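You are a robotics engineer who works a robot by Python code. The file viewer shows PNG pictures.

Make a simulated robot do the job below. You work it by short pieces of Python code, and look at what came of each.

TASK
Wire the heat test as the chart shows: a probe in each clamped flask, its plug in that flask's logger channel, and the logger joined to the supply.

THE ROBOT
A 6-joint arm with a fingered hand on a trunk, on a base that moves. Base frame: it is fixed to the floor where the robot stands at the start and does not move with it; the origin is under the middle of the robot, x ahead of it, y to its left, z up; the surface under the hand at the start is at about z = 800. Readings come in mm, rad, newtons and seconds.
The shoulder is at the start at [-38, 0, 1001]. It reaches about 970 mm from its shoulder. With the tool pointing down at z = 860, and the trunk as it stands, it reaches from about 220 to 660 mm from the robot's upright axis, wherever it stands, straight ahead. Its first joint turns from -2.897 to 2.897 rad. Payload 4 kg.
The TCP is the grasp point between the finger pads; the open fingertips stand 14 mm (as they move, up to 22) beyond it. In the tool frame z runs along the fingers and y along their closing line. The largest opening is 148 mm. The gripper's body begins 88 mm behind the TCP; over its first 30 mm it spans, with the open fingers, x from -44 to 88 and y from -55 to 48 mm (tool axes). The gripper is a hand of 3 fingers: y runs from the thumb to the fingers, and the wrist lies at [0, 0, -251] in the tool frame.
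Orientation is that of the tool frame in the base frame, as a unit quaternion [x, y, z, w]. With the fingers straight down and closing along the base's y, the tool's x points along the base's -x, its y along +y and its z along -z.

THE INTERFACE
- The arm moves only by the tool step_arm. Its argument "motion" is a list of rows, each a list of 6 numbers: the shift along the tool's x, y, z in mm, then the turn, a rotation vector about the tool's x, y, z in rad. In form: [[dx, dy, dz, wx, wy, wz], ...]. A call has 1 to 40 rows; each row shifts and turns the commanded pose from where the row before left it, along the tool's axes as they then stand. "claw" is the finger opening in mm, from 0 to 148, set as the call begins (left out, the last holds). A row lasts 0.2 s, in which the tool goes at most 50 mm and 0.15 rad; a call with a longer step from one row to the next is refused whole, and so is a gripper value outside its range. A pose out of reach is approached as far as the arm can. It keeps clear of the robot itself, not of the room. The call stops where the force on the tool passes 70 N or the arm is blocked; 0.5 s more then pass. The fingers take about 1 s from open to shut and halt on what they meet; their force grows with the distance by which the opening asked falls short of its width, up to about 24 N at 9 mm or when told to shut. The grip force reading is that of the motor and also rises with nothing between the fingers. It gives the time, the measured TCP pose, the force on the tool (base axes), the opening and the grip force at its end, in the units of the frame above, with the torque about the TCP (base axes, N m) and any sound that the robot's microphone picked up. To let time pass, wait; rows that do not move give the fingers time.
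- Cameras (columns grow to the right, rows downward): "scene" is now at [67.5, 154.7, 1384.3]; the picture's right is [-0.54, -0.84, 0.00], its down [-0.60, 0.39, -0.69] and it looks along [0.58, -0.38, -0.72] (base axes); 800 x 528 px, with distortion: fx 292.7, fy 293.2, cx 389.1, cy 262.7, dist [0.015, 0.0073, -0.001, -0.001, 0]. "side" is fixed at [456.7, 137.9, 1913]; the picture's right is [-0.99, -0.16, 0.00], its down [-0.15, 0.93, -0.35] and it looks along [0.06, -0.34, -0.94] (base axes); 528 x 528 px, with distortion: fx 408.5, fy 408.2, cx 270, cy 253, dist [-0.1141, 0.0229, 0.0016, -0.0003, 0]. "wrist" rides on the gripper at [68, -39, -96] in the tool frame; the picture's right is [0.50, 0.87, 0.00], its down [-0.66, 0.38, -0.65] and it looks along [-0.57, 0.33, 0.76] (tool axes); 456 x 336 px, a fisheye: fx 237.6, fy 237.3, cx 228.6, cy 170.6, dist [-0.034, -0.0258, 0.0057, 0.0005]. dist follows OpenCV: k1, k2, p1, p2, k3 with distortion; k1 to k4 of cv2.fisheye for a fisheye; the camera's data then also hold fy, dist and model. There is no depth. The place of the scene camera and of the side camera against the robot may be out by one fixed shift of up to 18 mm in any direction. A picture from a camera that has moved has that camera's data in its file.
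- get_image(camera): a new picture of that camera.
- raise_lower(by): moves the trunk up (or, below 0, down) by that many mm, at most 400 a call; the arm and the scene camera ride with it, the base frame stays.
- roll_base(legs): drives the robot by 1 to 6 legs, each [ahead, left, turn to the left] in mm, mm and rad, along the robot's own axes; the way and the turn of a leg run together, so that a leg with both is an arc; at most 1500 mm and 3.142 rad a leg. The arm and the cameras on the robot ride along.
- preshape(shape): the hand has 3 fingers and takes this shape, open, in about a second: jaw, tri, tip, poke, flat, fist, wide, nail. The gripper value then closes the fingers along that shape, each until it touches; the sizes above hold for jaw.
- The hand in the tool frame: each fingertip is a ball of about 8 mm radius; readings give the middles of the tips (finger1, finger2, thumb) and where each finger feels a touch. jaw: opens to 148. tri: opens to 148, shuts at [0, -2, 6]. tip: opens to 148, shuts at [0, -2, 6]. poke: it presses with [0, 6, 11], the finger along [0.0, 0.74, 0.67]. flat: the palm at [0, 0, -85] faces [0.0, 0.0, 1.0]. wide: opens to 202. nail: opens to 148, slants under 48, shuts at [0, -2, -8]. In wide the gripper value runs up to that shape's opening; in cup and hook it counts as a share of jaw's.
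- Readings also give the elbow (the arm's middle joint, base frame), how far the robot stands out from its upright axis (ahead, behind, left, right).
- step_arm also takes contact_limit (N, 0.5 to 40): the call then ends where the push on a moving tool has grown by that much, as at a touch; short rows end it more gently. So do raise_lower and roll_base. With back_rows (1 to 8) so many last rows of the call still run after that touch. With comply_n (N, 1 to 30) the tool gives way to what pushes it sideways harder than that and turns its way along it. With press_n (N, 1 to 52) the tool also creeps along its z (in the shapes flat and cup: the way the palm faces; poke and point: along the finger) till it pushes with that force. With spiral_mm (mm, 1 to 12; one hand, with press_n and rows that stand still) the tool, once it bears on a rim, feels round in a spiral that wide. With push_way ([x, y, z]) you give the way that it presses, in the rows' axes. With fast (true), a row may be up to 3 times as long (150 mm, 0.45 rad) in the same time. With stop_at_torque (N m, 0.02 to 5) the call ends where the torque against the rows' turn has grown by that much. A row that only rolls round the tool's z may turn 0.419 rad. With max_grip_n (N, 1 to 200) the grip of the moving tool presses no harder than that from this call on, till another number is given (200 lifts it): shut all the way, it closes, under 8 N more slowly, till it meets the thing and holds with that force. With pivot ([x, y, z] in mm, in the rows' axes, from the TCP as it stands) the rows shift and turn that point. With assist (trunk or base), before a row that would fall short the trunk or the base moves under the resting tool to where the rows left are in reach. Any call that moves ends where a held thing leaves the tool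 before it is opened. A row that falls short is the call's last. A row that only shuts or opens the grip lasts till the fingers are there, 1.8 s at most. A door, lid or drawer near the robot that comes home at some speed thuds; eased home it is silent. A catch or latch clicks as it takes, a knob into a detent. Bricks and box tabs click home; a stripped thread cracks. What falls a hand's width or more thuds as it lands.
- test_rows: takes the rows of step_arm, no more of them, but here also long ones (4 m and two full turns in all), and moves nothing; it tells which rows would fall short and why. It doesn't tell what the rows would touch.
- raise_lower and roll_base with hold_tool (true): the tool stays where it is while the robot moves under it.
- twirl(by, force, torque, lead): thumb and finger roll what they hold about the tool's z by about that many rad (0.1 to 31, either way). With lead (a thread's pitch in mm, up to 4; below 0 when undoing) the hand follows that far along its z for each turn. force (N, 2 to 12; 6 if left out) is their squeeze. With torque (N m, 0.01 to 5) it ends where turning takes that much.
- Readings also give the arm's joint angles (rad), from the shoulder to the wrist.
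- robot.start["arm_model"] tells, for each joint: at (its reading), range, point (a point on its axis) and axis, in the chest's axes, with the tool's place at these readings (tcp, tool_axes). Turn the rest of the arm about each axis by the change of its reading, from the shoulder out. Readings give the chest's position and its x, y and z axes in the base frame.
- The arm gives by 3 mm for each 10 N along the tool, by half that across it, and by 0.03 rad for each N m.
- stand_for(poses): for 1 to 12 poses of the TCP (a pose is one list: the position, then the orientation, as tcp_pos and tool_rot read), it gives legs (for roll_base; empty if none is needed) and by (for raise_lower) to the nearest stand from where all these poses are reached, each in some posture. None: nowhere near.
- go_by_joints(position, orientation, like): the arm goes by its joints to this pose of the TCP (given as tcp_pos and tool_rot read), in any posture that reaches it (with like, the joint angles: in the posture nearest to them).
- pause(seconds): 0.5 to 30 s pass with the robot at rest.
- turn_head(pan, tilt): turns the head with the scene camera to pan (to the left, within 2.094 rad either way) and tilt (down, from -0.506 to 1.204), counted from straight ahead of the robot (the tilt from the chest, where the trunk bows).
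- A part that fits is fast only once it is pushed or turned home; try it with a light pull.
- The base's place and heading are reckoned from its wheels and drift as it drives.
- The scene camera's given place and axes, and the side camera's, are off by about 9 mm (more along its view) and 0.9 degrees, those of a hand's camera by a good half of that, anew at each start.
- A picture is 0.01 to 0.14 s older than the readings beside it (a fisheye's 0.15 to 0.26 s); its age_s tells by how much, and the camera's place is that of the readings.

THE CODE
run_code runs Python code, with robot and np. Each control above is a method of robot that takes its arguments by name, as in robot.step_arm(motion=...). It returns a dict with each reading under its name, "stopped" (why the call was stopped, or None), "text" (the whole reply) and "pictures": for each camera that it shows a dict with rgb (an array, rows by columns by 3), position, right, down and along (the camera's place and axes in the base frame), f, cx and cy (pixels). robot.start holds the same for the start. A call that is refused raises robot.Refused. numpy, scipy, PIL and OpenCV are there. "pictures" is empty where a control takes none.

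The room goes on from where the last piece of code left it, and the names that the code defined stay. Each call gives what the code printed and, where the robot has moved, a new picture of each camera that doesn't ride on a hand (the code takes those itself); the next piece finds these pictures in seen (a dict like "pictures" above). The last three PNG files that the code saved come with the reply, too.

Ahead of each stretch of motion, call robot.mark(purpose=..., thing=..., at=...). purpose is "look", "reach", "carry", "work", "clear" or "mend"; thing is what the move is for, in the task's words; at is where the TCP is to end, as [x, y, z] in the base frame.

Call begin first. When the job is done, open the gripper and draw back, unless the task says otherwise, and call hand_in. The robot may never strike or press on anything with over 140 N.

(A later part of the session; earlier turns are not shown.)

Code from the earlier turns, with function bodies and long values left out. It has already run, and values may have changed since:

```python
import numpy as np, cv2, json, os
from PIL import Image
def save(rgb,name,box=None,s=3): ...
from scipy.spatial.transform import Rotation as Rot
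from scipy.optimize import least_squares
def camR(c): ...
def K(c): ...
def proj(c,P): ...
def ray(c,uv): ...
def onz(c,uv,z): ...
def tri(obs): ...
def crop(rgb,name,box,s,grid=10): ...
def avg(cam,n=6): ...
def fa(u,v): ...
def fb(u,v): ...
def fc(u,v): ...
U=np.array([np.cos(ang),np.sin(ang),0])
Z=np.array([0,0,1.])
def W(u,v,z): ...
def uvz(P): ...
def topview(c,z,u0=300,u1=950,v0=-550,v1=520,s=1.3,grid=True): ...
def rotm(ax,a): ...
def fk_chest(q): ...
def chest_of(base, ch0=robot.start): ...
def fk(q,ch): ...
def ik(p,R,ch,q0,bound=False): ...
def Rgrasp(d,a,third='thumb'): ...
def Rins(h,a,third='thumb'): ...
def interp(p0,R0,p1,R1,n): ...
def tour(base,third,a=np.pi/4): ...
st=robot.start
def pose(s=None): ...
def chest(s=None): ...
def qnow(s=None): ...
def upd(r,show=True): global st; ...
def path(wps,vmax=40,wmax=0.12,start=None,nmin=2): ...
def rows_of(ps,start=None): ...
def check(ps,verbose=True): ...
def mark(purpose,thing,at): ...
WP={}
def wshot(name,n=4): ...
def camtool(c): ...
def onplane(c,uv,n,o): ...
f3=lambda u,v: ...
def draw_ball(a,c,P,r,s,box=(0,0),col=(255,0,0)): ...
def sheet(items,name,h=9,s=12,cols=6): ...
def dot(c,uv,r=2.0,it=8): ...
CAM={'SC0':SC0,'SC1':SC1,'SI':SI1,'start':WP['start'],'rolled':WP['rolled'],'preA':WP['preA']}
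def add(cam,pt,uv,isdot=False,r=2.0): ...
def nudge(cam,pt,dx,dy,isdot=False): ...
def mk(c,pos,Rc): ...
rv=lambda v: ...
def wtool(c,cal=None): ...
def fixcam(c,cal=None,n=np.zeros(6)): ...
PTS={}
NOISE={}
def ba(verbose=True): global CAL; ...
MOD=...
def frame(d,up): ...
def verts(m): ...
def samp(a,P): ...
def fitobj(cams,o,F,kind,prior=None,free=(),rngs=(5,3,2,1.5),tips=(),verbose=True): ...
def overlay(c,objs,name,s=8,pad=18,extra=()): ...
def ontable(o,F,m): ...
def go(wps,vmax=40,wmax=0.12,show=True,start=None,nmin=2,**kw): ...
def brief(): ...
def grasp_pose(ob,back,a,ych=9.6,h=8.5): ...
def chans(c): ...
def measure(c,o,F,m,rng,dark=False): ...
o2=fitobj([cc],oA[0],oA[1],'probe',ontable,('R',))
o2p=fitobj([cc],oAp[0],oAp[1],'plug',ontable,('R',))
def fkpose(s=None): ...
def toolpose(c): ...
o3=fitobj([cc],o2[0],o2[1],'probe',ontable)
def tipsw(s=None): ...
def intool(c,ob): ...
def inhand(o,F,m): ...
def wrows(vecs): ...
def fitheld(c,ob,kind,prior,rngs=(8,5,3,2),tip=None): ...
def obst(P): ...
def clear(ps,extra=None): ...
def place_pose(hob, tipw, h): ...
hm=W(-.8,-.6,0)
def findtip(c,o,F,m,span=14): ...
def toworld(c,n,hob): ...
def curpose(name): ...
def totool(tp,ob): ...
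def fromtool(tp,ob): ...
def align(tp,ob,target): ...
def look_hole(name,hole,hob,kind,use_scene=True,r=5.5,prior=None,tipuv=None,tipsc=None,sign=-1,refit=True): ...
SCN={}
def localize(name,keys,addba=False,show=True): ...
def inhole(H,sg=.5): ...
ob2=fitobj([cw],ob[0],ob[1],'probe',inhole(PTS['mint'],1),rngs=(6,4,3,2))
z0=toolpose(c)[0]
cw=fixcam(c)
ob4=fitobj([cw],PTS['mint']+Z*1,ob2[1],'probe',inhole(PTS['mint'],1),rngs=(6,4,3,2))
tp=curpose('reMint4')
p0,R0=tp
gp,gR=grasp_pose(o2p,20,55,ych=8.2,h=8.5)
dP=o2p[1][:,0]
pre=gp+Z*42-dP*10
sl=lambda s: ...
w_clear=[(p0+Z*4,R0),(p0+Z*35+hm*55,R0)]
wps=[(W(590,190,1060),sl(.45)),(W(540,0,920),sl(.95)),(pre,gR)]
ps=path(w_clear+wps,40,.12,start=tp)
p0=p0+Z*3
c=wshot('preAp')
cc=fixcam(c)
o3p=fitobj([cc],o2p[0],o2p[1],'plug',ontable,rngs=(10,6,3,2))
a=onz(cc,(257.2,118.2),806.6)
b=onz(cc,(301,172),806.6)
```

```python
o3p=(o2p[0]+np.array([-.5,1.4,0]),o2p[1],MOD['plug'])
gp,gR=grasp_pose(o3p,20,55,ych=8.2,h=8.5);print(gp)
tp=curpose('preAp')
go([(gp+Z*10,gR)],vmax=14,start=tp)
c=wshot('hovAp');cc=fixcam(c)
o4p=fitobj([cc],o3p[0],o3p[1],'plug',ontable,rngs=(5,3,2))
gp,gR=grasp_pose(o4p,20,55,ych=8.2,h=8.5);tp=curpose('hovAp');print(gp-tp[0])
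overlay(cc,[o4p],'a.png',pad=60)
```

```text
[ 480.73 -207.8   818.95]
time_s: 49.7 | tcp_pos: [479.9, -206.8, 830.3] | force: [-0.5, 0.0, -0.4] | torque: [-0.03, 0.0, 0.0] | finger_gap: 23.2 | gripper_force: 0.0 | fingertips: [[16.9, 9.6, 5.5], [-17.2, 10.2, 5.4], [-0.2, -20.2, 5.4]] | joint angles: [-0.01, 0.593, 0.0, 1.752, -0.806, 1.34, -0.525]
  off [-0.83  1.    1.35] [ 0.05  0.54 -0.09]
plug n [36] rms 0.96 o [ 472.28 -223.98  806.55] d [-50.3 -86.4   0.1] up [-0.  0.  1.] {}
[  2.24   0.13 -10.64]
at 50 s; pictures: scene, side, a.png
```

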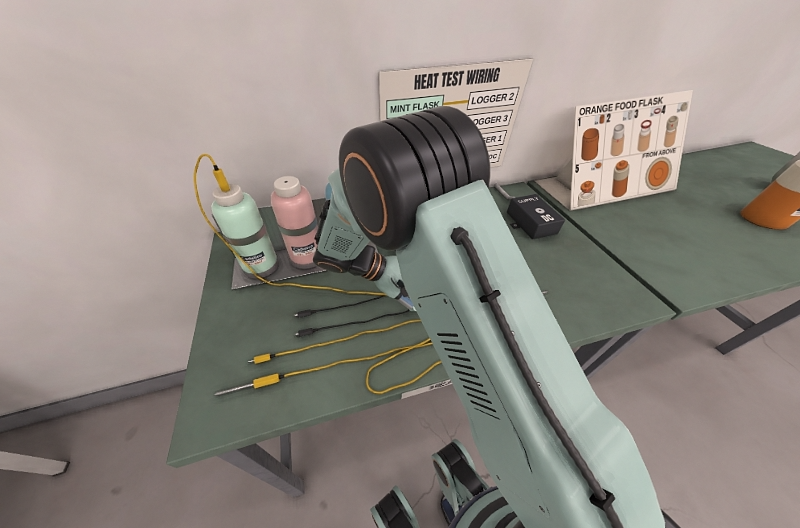

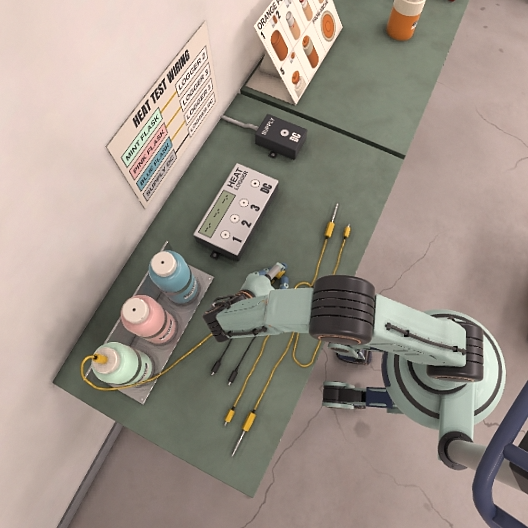

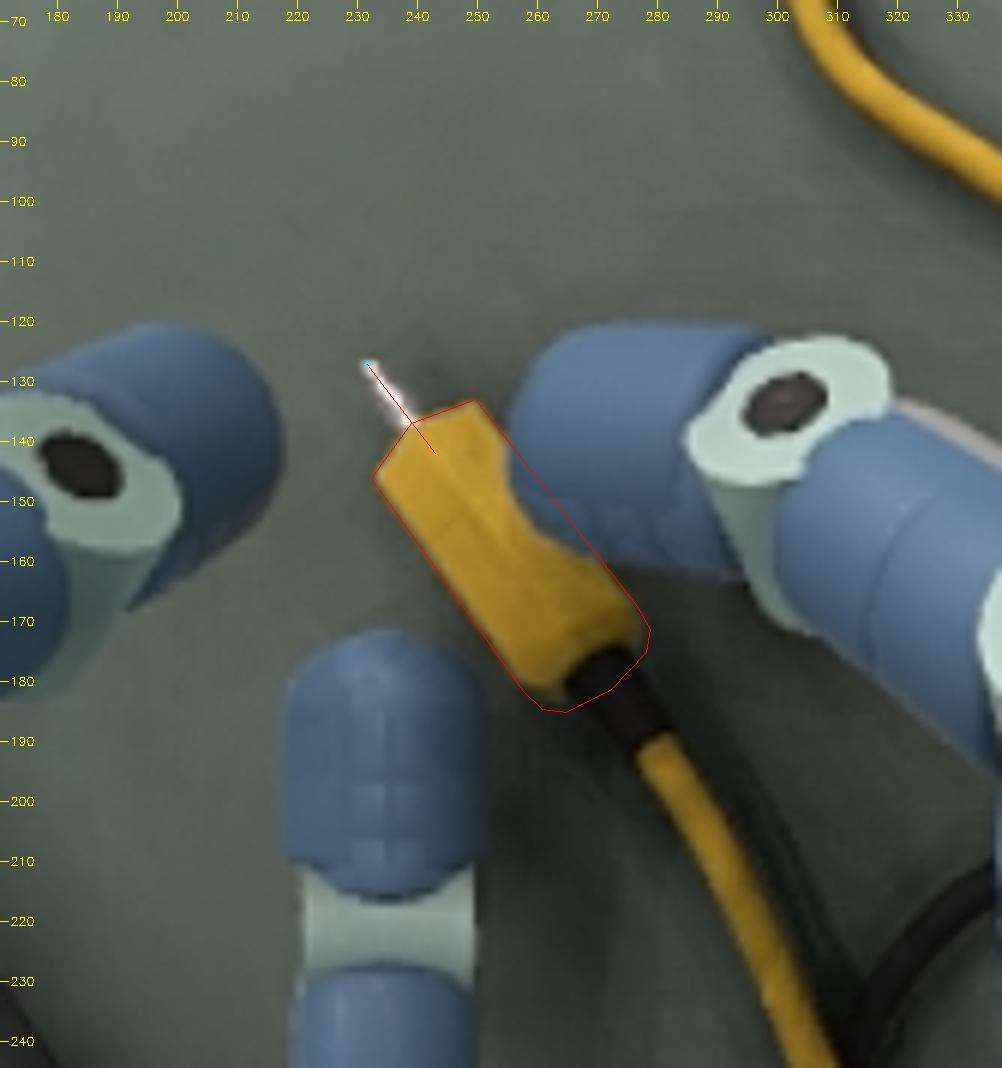

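```python
MOD['plug'].update(R=7.5,L=29.)
dv=gp-tp[0];lat=np.r_[dv[:2],0]
upd(robot.step_arm(motion=wrows([lat*.6-Z*2,lat*.4-Z*3,-Z*2.5,-Z*2,-Z*1.5,-Z*1.5,-Z*1.5]),contact_limit=3),False);brief()
upd(robot.step_arm(motion=wrows([-Z*1.5,-Z*1.0,0*Z,0*Z,0*Z,0*Z]),claw=0,max_grip_n=6),False);brief()
c=wshot('gripAp');cc=fixcam(c)
o5p=fitobj([cc],o4p[0],o4p[1],'plug',ontable,rngs=(6,4,3,2))
overlay(cc,[o5p],'a.png',pad=40)
h=intool(c,o5p);print(h[0],h[1][:,0])
```

```text
time_s: 51.5 | tcp_pos: [481.5, -206.0, 819.6] | force: [-0.6, -0.2, 1.5] | torque: [-0.03, 0.02, -0.02] | finger_gap: 23.2 | gripper_force: 0.0 | fingertips: [[16.9, 9.0, 6.4], [-17.1, 9.5, 6.3], [-0.2, -20.2, 5.4]] | touch: [[20.0, 17.0, 10.9], [-19.5, 15.7, 11.3], -] | joint angles: [-0.01, 0.618, 0.0, 1.742, -0.81, 1.33, -0.515] | stopped in row 7: the force on the tool changed by as much as was asked; the commanded pose now lies on the row's line, as far along as the tool got
time_s: 53.0 | tcp_pos: [480.1, -206.1, 817.5] | force: [-0.6, 0.3, 1.6] | mean force: [0.24, 0.16, 1.82] | torque: [-0.01, -0.02, 0.05] | finger_gap: 5.9 | gripper_force: 5.8 | fingertips: [[11.6, 4.0, 5.1], [-11.1, 2.7, 5.7], [0.2, -5.8, 4.3]] | touch: [[7.4, 6.5, 6.9], [-5.9, 4.6, 7.1], [-0.9, 0.0, 7.4]] | joint angles: [-0.01, 0.623, 0.0, 1.742, -0.812, 1.326, -0.511]
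plug n [16] rms 0.43 o [ 469.44 -225.04  806.5 ] d [-51.2 -85.9   0. ] up [ 0. -0.  1.] {}
[ 0.39 -3.48 24.41] [ 0.   -0.57  0.82]
at 53 s; pictures: scene, side, a.png
```

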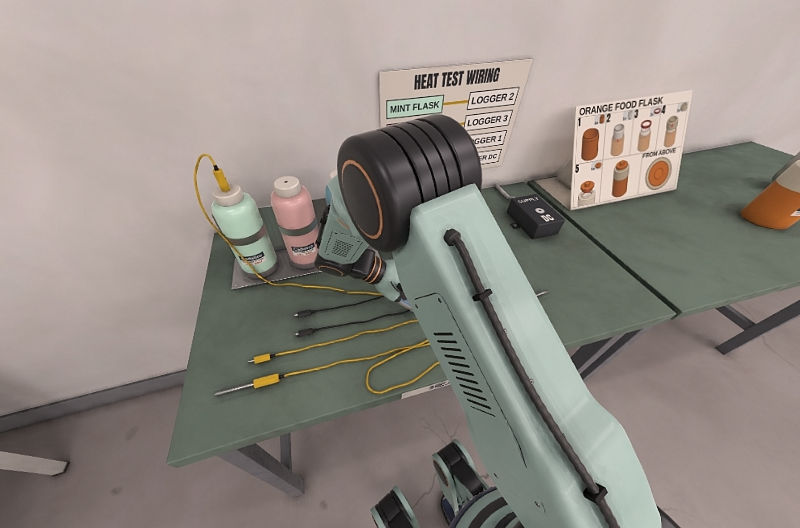

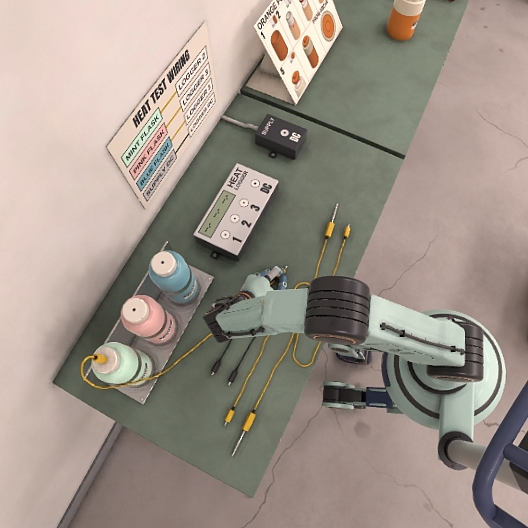

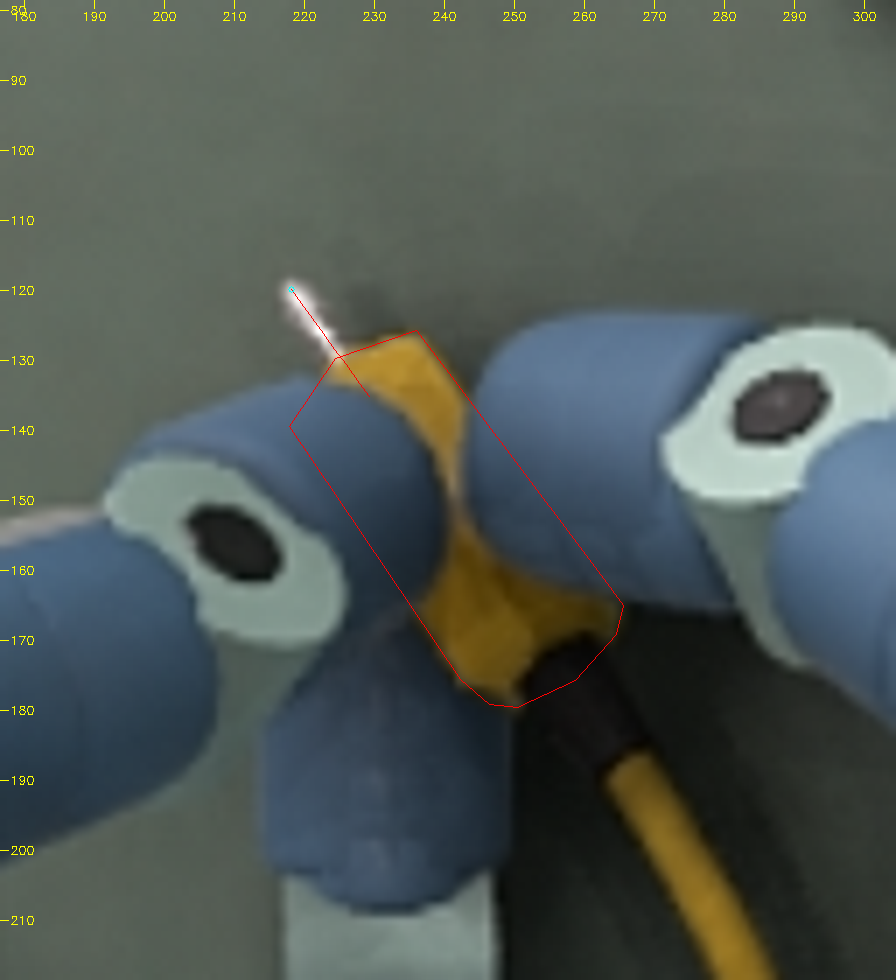

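```python
mark('carry','plug to logger channel 2',PTS['L2']+Z*50)
p,R=pose()
go([(p+Z*25,R)],vmax=8)
c=wshot('liftAp');ct=wtool(c)
hp=intool(WP['gripAp'],o5p)
overlay(ct,[hp],'a.png',pad=40)
```

```text
time_s: 54.5 | tcp_pos: [482.4, -206.4, 842.0] | force: [0.9, -0.6, 0.5] | torque: [0.0, 0.0, 0.01] | finger_gap: 5.2 | gripper_force: 5.1 | fingertips: [[10.4, 3.9, 4.5], [-9.9, 3.7, 5.7], [0.5, -4.7, 3.8]] | touch: [[6.1, 5.2, 8.3], [-4.8, 4.3, 7.0], -] | joint angles: [-0.009, 0.574, 0.0, 1.745, -0.803, 1.358, -0.545]
  off [ 2.3 -0.3 -0.5] [0. 0. 0.]
at 54 s; pictures: scene, side, a.png
```

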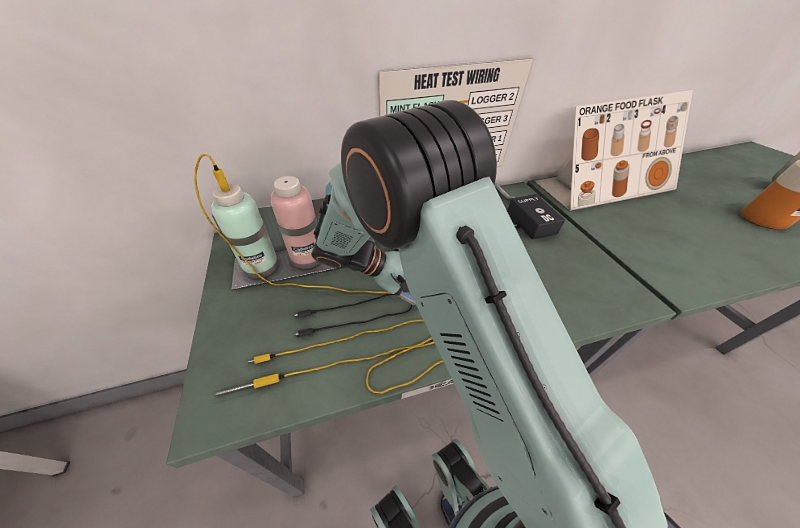

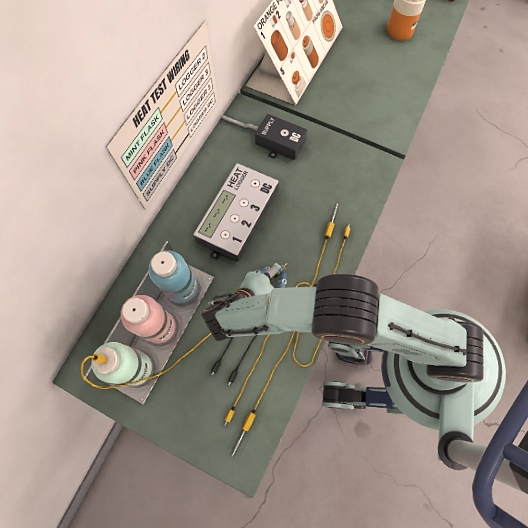

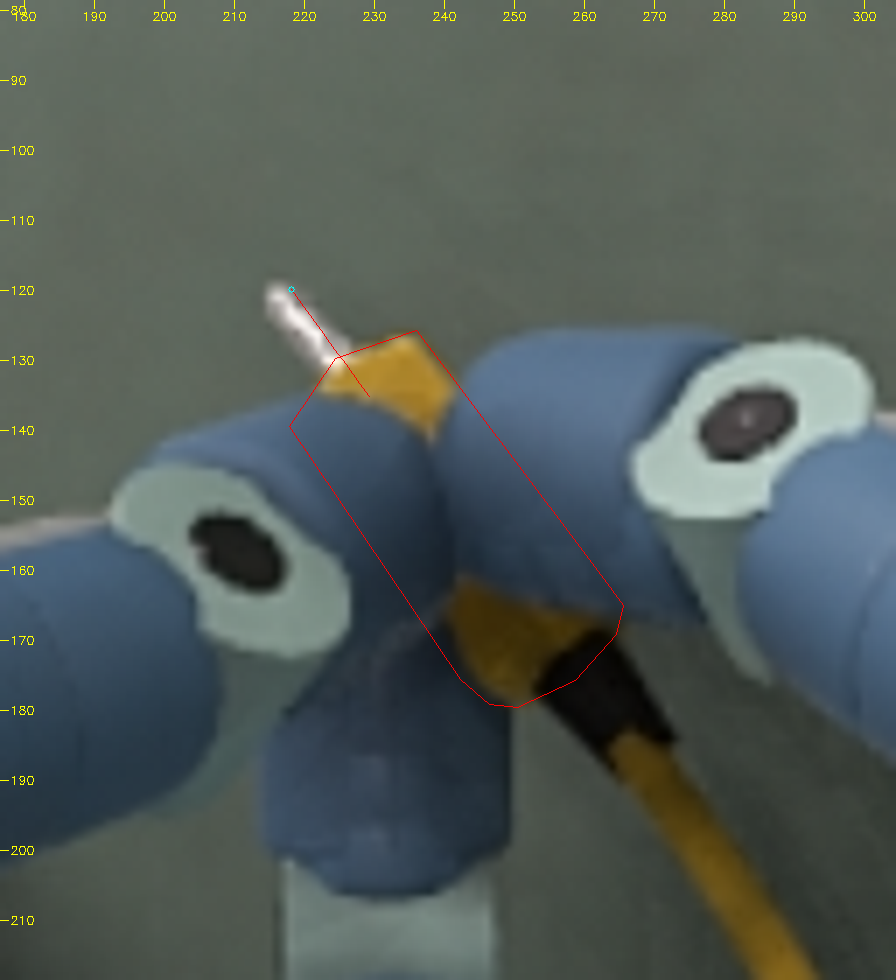

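```python
for nm,o,kind in(('hovA',o2p,'plug'),('hovAp',o4p,'plug'),('hovA',o2,'probe'),('lowA',o3,'probe')):
    cc=fixcam(WP[nm],None,NOISE.get(nm,np.zeros(6)));uv=findtip(cc,o[0],o[1],MOD[kind],7)
    fitobj([cc],o[0],o[1],kind,lambda o,F,m:[(o[2]-(806.5 if kind=='plug' else 807.8))/.1,F[2,0]/.005,F[2,1]/.01],('R','L','l'),rngs=(3,2),tips=[(cc,uv,.3)])
```

```text
plug n [54] rms 0.61 o [ 470.87 -226.74  806.5 ] d [-50.5 -86.3  -0.1] up [-0. -0.  1.] {'R': np.float64(7.53), 'L': np.float64(28.9), 'l': np.float64(14.21)}
plug n [36] rms 0.43 o [ 472.33 -223.93  806.5 ] d [-50.4 -86.4   0. ] up [-0.  0.  1.] {'R': np.float64(7.59), 'L': np.float64(27.95), 'l': np.float64(14.5)}
probe n [83] rms 0.57 o [ 511.72 -253.22  807.8 ] d [-53.3 -84.6   0.1] up [0. 0. 1.] {'R': np.float64(9.24), 'L': np.float64(43.24), 'l': np.float64(68.73)}
probe n [91] rms 0.72 o [ 512.02 -252.7   807.8 ] d [-53.8 -84.3   0.1] up [-0.01  0.    1.  ] {'R': np.float64(9.28), 'L': np.float64(43.22), 'l': np.float64(69.73)}
at 54 s; pictures: none, as the robot has not moved
```

```python
def heldprior(s=None,yaw=0.,back=20):
    T=np.array((s or st)['fingertips']);xm=(T[0,0]+T[1,0])/2
    return lambda o,F,m:[((o-F[:,0]*back)[0]-xm)/.35,(F[0,0]-yaw)/.025,F[0,2]/.03]
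ct=wtool(WP['liftAp'])
hp2=fitobj([ct],hp[0],hp[1],'plug',heldprior(),rngs=(5,3,2),tips=[(ct,(215,119.2),.4)])
overlay(ct,[hp2],'a.png',pad=25,s=12)
hl=W(-.6,-.8,0)
p1,R1=place_pose(hp2,PTS['L2']+Z*14,hl);p0,R0=pose()
sl=lambda s:R0@Rot.from_rotvec(Rot.from_matrix(R0.T@R1).as_rotvec()*s).as_matrix()
wps=[(W(575,-75,910),sl(.4)),(p1-U*35+Z*25,sl(.9)),(p1,R1)]
ps=path(wps,25,.1);check(ps);clear(ps,hp2[0]+hp2[1][:,0]*14)
```

```text
plug n [18] rms 2.59 o [-3.49 -2.07 31.64] d [  4.  -70.5  70.8] up [ 0.01 -0.71 -0.71] {}
rows 20 qend [ 0.84  0.58  1.49  1.07  1.14 -2.09] err 0.000 margin [2.02 1.48 0.81 1.79 0.65 0.91] min|q5| 0.90 maxdq [0.07 0.06 0.04 0.14 0.05 0.13]
clear {'palm': (56, 'table', 0), 'cuff': (84, 'blue', 2), 'wrist': (63, 'blue', 1), 'cam': (98, 'logger', 19), 'k1': (40, 'table', 0), 'k2': (40, 'table', 0), 'kt': (36, 'logger', 19), 'tip': (15, 'logger', 19)}
at 54 s; pictures: a.png
```

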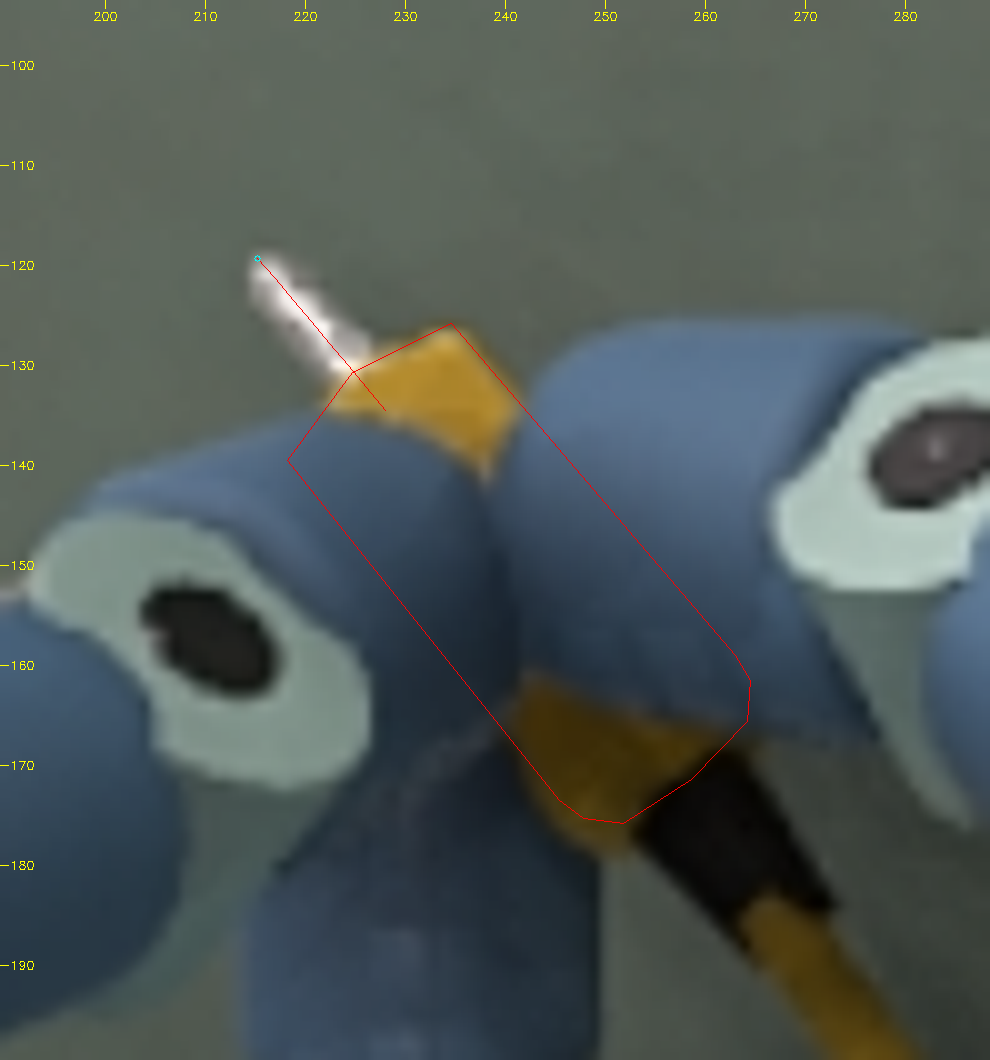

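```python
MOD['plug'].update(R=7.55,L=28.2,l=14.3);MOD['probe'].update(R=9.2,L=43.3,l=69.6)
for nm,a,b in(('hovAp',(231.6,126.8),(279.5,191.5)),('gripAp',(217.5,119),(266.5,188.5))):
    cc=fixcam(WP[nm]);A=onz(cc,a,806.5);B=onz(cc,b,806.5);p,R=toolpose(WP[nm]);print(nm,np.linalg.norm(A-B),R.T@(A-p),R.T@(B-p))
def twopt(c,tipuv,bootuv,kind,xm,Lb,sl=.6,sy=.03,back=20):
    ct=wtool(c);m=MOD[kind]
    A=onplane(ct,tipuv,[1,0,0],xm);B=onplane(ct,bootuv,[1,0,0],xm);ra,rb=ray(ct,tipuv),ray(ct,bootuv)
    def f(x):
        a=A+ra*x[0];b=B+rb*x[1];L=np.linalg.norm(a-b);d=(a-b)/L
        return [(L-Lb)/sl,d[0]/sy,((a-d*(m['l']+back))[0]-xm)/.4]
    x=least_squares(f,[0,0]).x;a=A+ra*x[0];b=B+rb*x[1];d=(a-b)/np.linalg.norm(a-b)
    print('in-plane length %.1f'%np.linalg.norm(A-B),'tip',a,'d',np.round(d,3),'theta %.1f'%np.degrees(np.arccos(d[2])))
    return a-d*m['l'],frame(d,[0,-.8,-.6]),m
hp2=twopt(WP['liftAp'],(215,119.2),(268.5,186.5),'plug',.3,52.5)
```

```text
hovAp 53.23968184457766 [-2.14 -0.21 40.74] [-1.99 30.17 -2.98]
gripAp 54.00037103033275 [  0.46 -11.87  36.49] [-0.03 18.93 -7.86]
in-plane length 53.1 tip [  0.67 -13.62  34.28] d [ 0.01 -0.65  0.76] theta 40.3
at 54 s; pictures: none, as the robot has not moved
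```

```python
LB={'plug':53.4}
hp2=twopt(WP['liftAp'],(215,119.2),(268.5,186.5),'plug',.3,LB['plug'])
p1,R1=place_pose(hp2,PTS['L2']+Z*13,hl);p0,R0=curpose('liftAp')
sl=lambda s:R0@Rot.from_rotvec(Rot.from_matrix(R0.T@R1).as_rotvec()*s).as_matrix()
wps=[(W(575,-75,910),sl(.4)),(p1-U*35+Z*25,sl(.9)),(p1,R1)]
mark('carry','plug to logger channel 2',p1)
go(wps,25,.1,start=(p0,R0))
def three(name,P,rad=(45,22,22)):
    c=wshot(name);SCN[name]=avg('scene');SID[name]=avg('side');save(c['rgb'],'a.png',None,3)
    tiles=[]
    for cam,r in((SCN[name],rad[1]),(SID[name],rad[2])):
        uv=proj(fixcam(cam),P)[0].round().astype(int);tiles.append(crop(cam['rgb'],'b.png',(uv[0]-r,uv[1]-r,uv[0]+r,uv[1]+r),14,5))
    Image.fromarray(np.hstack(tiles)).save('b.png');return c
SID={}
c=three('ovL2',PTS['L2']+Z*20)
crop(c['rgb'],'c.png',(180,80,300,210),9)
```

```text
in-plane length 53.1 tip [  0.13 -13.39  35.37] d [-0.01 -0.63  0.78] theta 39.0
time_s: 58.8 | tcp_pos: [616.4, -344.1, 904.7] | force: [-0.1, 0.0, -0.4] | torque: [0.0, 0.03, 0.08] | finger_gap: 5.2 | gripper_force: 6.3 | fingertips: [[9.5, 3.5, 5.4], [-9.9, 3.7, 5.7], [0.5, -4.7, 3.8]] | touch: [[5.3, 4.5, 7.8], [-5.6, 2.7, 6.7], -] | joint angles: [0.792, 0.574, 0.0, 1.44, 0.951, 1.091, -1.909]
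  off [-1.07  0.84  1.48] [-0.28 -0.05  0.22]
at 59 s; pictures: scene, side, a.png, b.png, c.png
```

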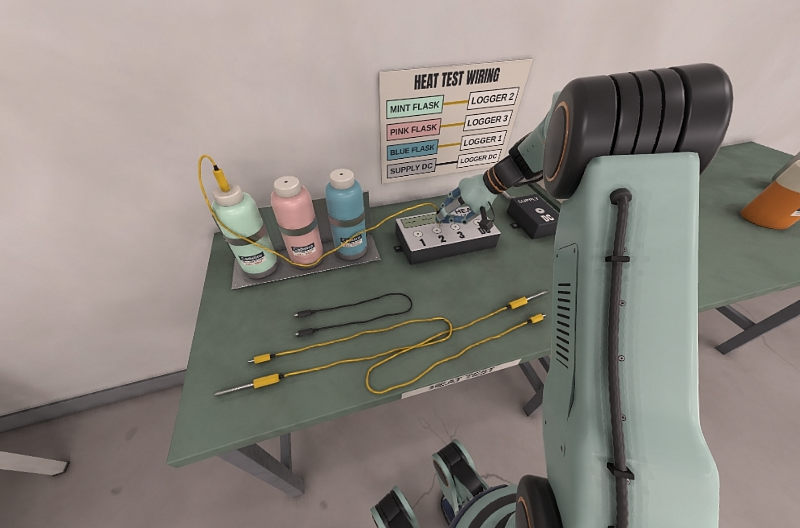

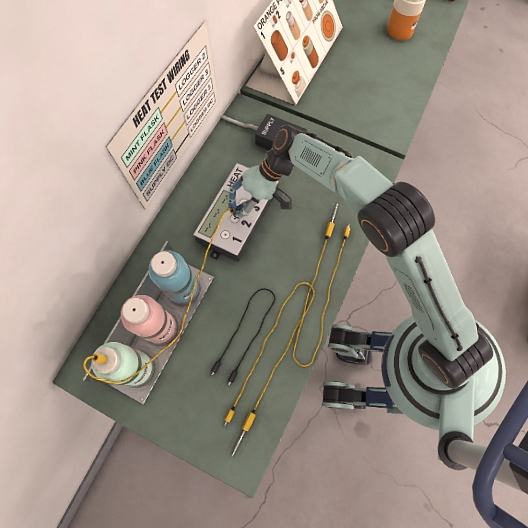

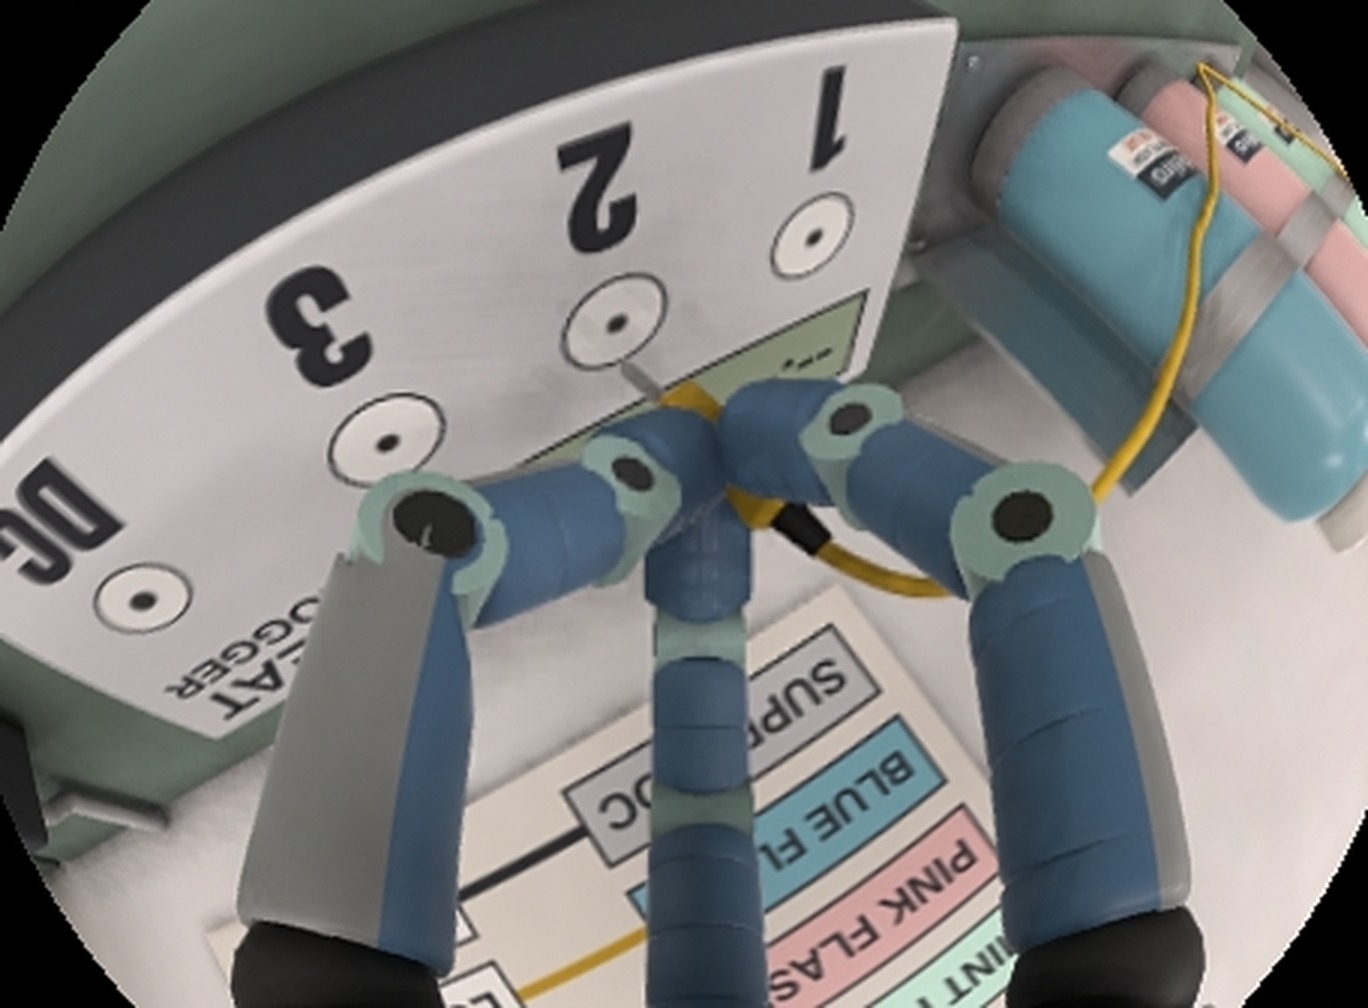

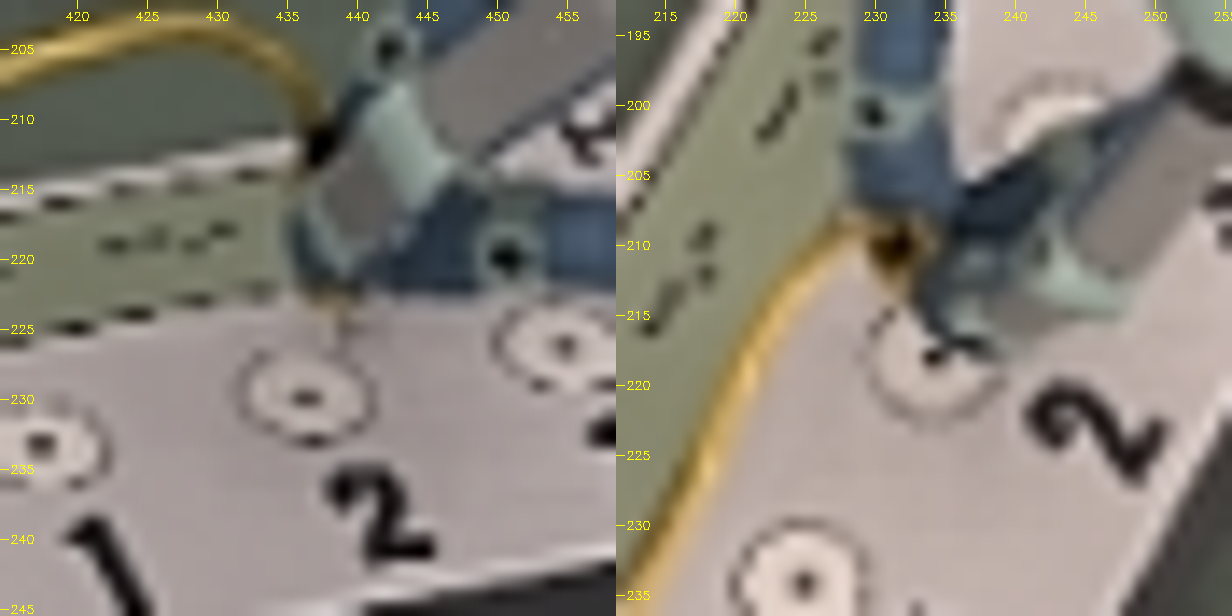

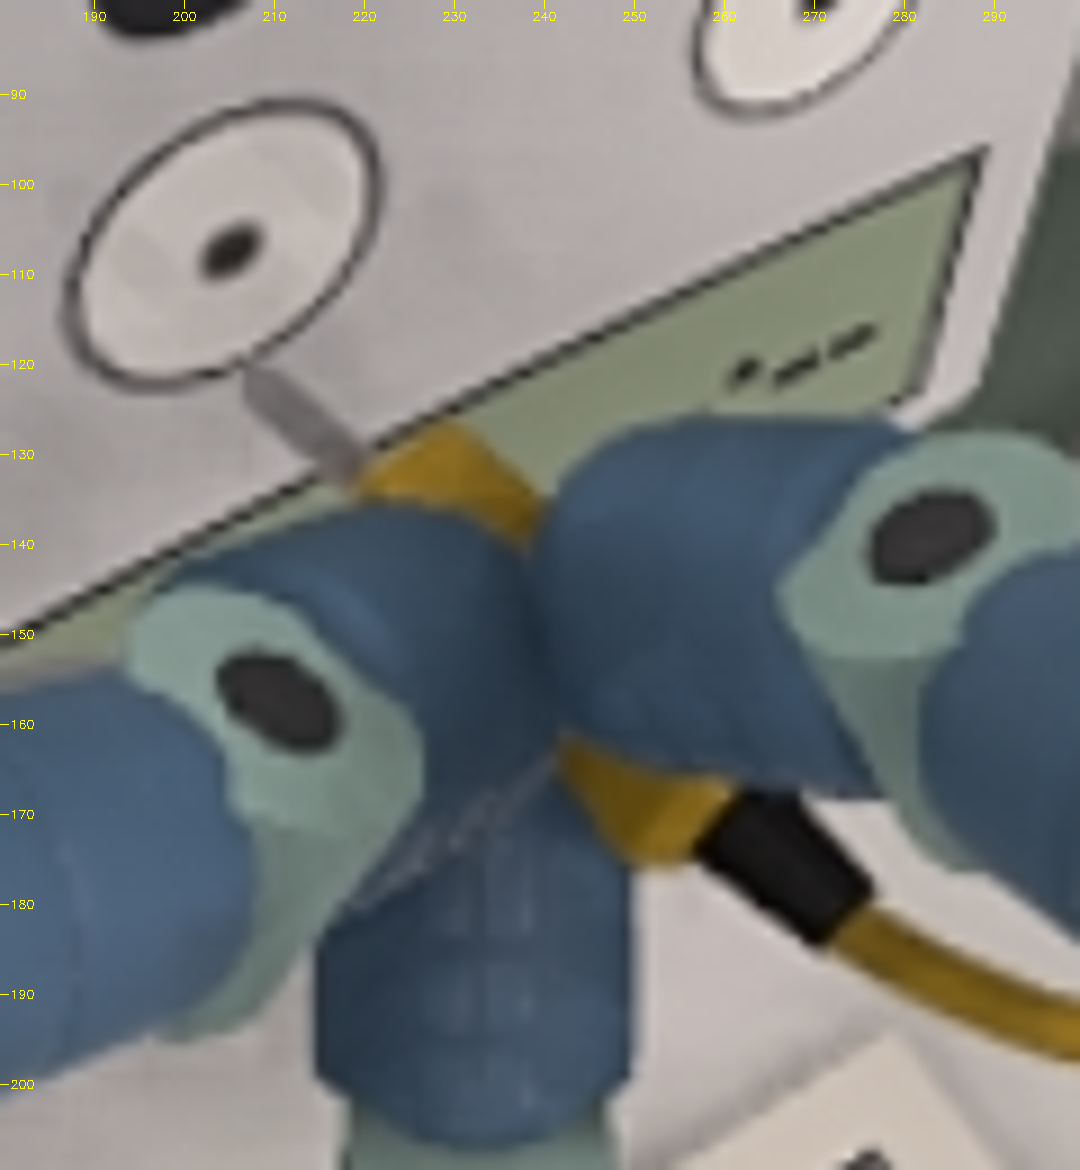

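```python
CAM['ovL2']=WP['ovL2']
add('ovL2','L1',f3(814,237),True,4.5);add('ovL2','L2',f3(617,323),True,5);add('ovL2','L3',f3(387,442),True,5.5);add('ovL2','LDC',f3(143,600),True,6)
ba(1);print(NOISE['ovL2'])
tp=curpose('ovL2')
hp3=twopt(WP['ovL2'],(206.6,120.3),(273.8,181.6),'plug',-.2,LB['plug'])
ob=fromtool(tp,hp3);print('tip-hole',uvz(ob[0]+ob[1][:,0]*14.3-PTS['L2']),'d',uvz(ob[1][:,0]))
cs=fixcam(SCN['ovL2']);ci=fixcam(SID['ovL2'],None,NOISE['SI'])
boot=ob[0]-ob[1][:,0]*39.1
a=overlay(cs,[ob],'a.png',s=18,pad=8,extra=[PTS['L2'],boot]);b=overlay(ci,[ob],'b.png',s=18,pad=10,extra=[PTS['L2'],boot])
```

```text
cost 26.169715088718135 {'w': array([-3.51, -1.74,  2.91,  0.8 , -0.11, -1.01]), 'sc': array([  2.06, -10.94, -15.19,  -0.68,   0.33,  -1.25]), 'si': array([ -2.42, -15.4 , -16.71,   1.46,  -0.98,  -1.74])} sd w [0.5  0.48 0.63 0.61 0.61 0.52] base [0.91 0.19 0.28]
L1 [ 643.39 -285.56  854.99] [699.35 -80.06 854.99] sd [0.76 0.6  0.7 ]
L2 [ 627.03 -338.04  855.01] [ 699.43 -135.04  855.01] sd [0.76 0.62 0.71]
L3 [ 610.85 -390.56  855.02] [ 699.7  -190.    855.02] sd [0.81 0.71 0.73]
LDC [ 589.93 -457.41  855.04] [ 699.73 -260.05  855.04] sd [0.82 0.99 0.73]
SDC [ 530.38 -647.37  855.54] [ 699.71 -459.12  855.54] sd [1.39 1.93 1.71]
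blue [ 737.09 -126.53 1036.29] [ 741.19   99.7  1036.29] sd [0.78 0.68 0.73]
mint [ 808.95  102.96 1036.24] [ 741.14  340.18 1036.24] sd [1.07 0.64 0.81]
pink [ 773.    -11.92 1036.29] [ 741.18  219.8  1036.29] sd [0.86 0.67 0.76]
[-0.21  0.15 -0.54 -0.05  0.05  0.08]
in-plane length 52.6 tip [ -0.88 -18.42  31.22] d [-0.02 -0.82  0.57] theta 54.9
tip-hole [-4.56 -6.13 13.51] d [-0.15 -0.23 -0.96]
at 59 s; pictures: a.png, b.png
```

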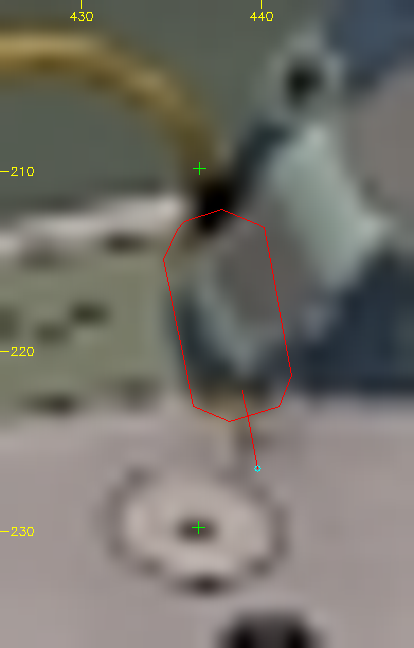

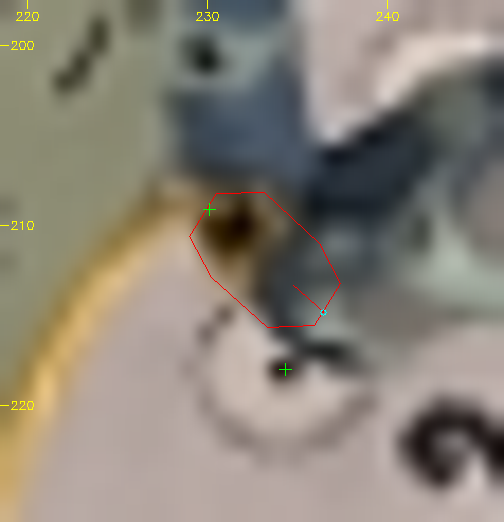

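```python
tgt=align(tp,ob,PTS['L2']+Z*4.5)
ps=path([tgt],6,.05,start=tp);check(ps);clear(ps)
go([tgt],vmax=6,wmax=.05,start=tp)
c=three('ovL2b',PTS['L2']+Z*15)
crop(c['rgb'],'c.png',(175,85,295,205),9)
```

```text
rows 8 qend [ 0.87  0.67  1.49  1.25  1.23 -2.18] err 0.000 margin [2.   1.39 1.07 1.61 0.78 0.82] min|q5| 1.09 maxdq [0.01 0.02 0.01 0.05 0.02 0.05]
clear {'palm': (46, 'logger', 7), 'cuff': (99, 'logger', 7), 'wrist': (137, 'logger', 7), 'cam': (76, 'logger', 7), 'k1': (72, 'logger', 7), 'k2': (70, 'logger', 7), 'kt': (12, 'logger', 7)}
time_s: 60.9 | tcp_pos: [616.4, -346.1, 892.4] | force: [-0.3, 0.6, 1.0] | torque: [-0.01, 0.02, 0.0] | finger_gap: 5.2 | gripper_force: 5.6 | fingertips: [[9.5, 3.5, 5.4], [-9.9, 3.7, 5.7], [0.5, -4.7, 3.8]] | touch: [[6.1, 3.5, 8.6], [-4.8, 3.0, 7.6], -] | joint angles: [0.864, 0.668, 0.0, 1.492, 1.258, 1.223, -2.187]
  off [ 1.68  0.44 -0.13] [ 0.08 -0.41 -0.07]
at 61 s; pictures: scene, side, a.png, b.png, c.png
```

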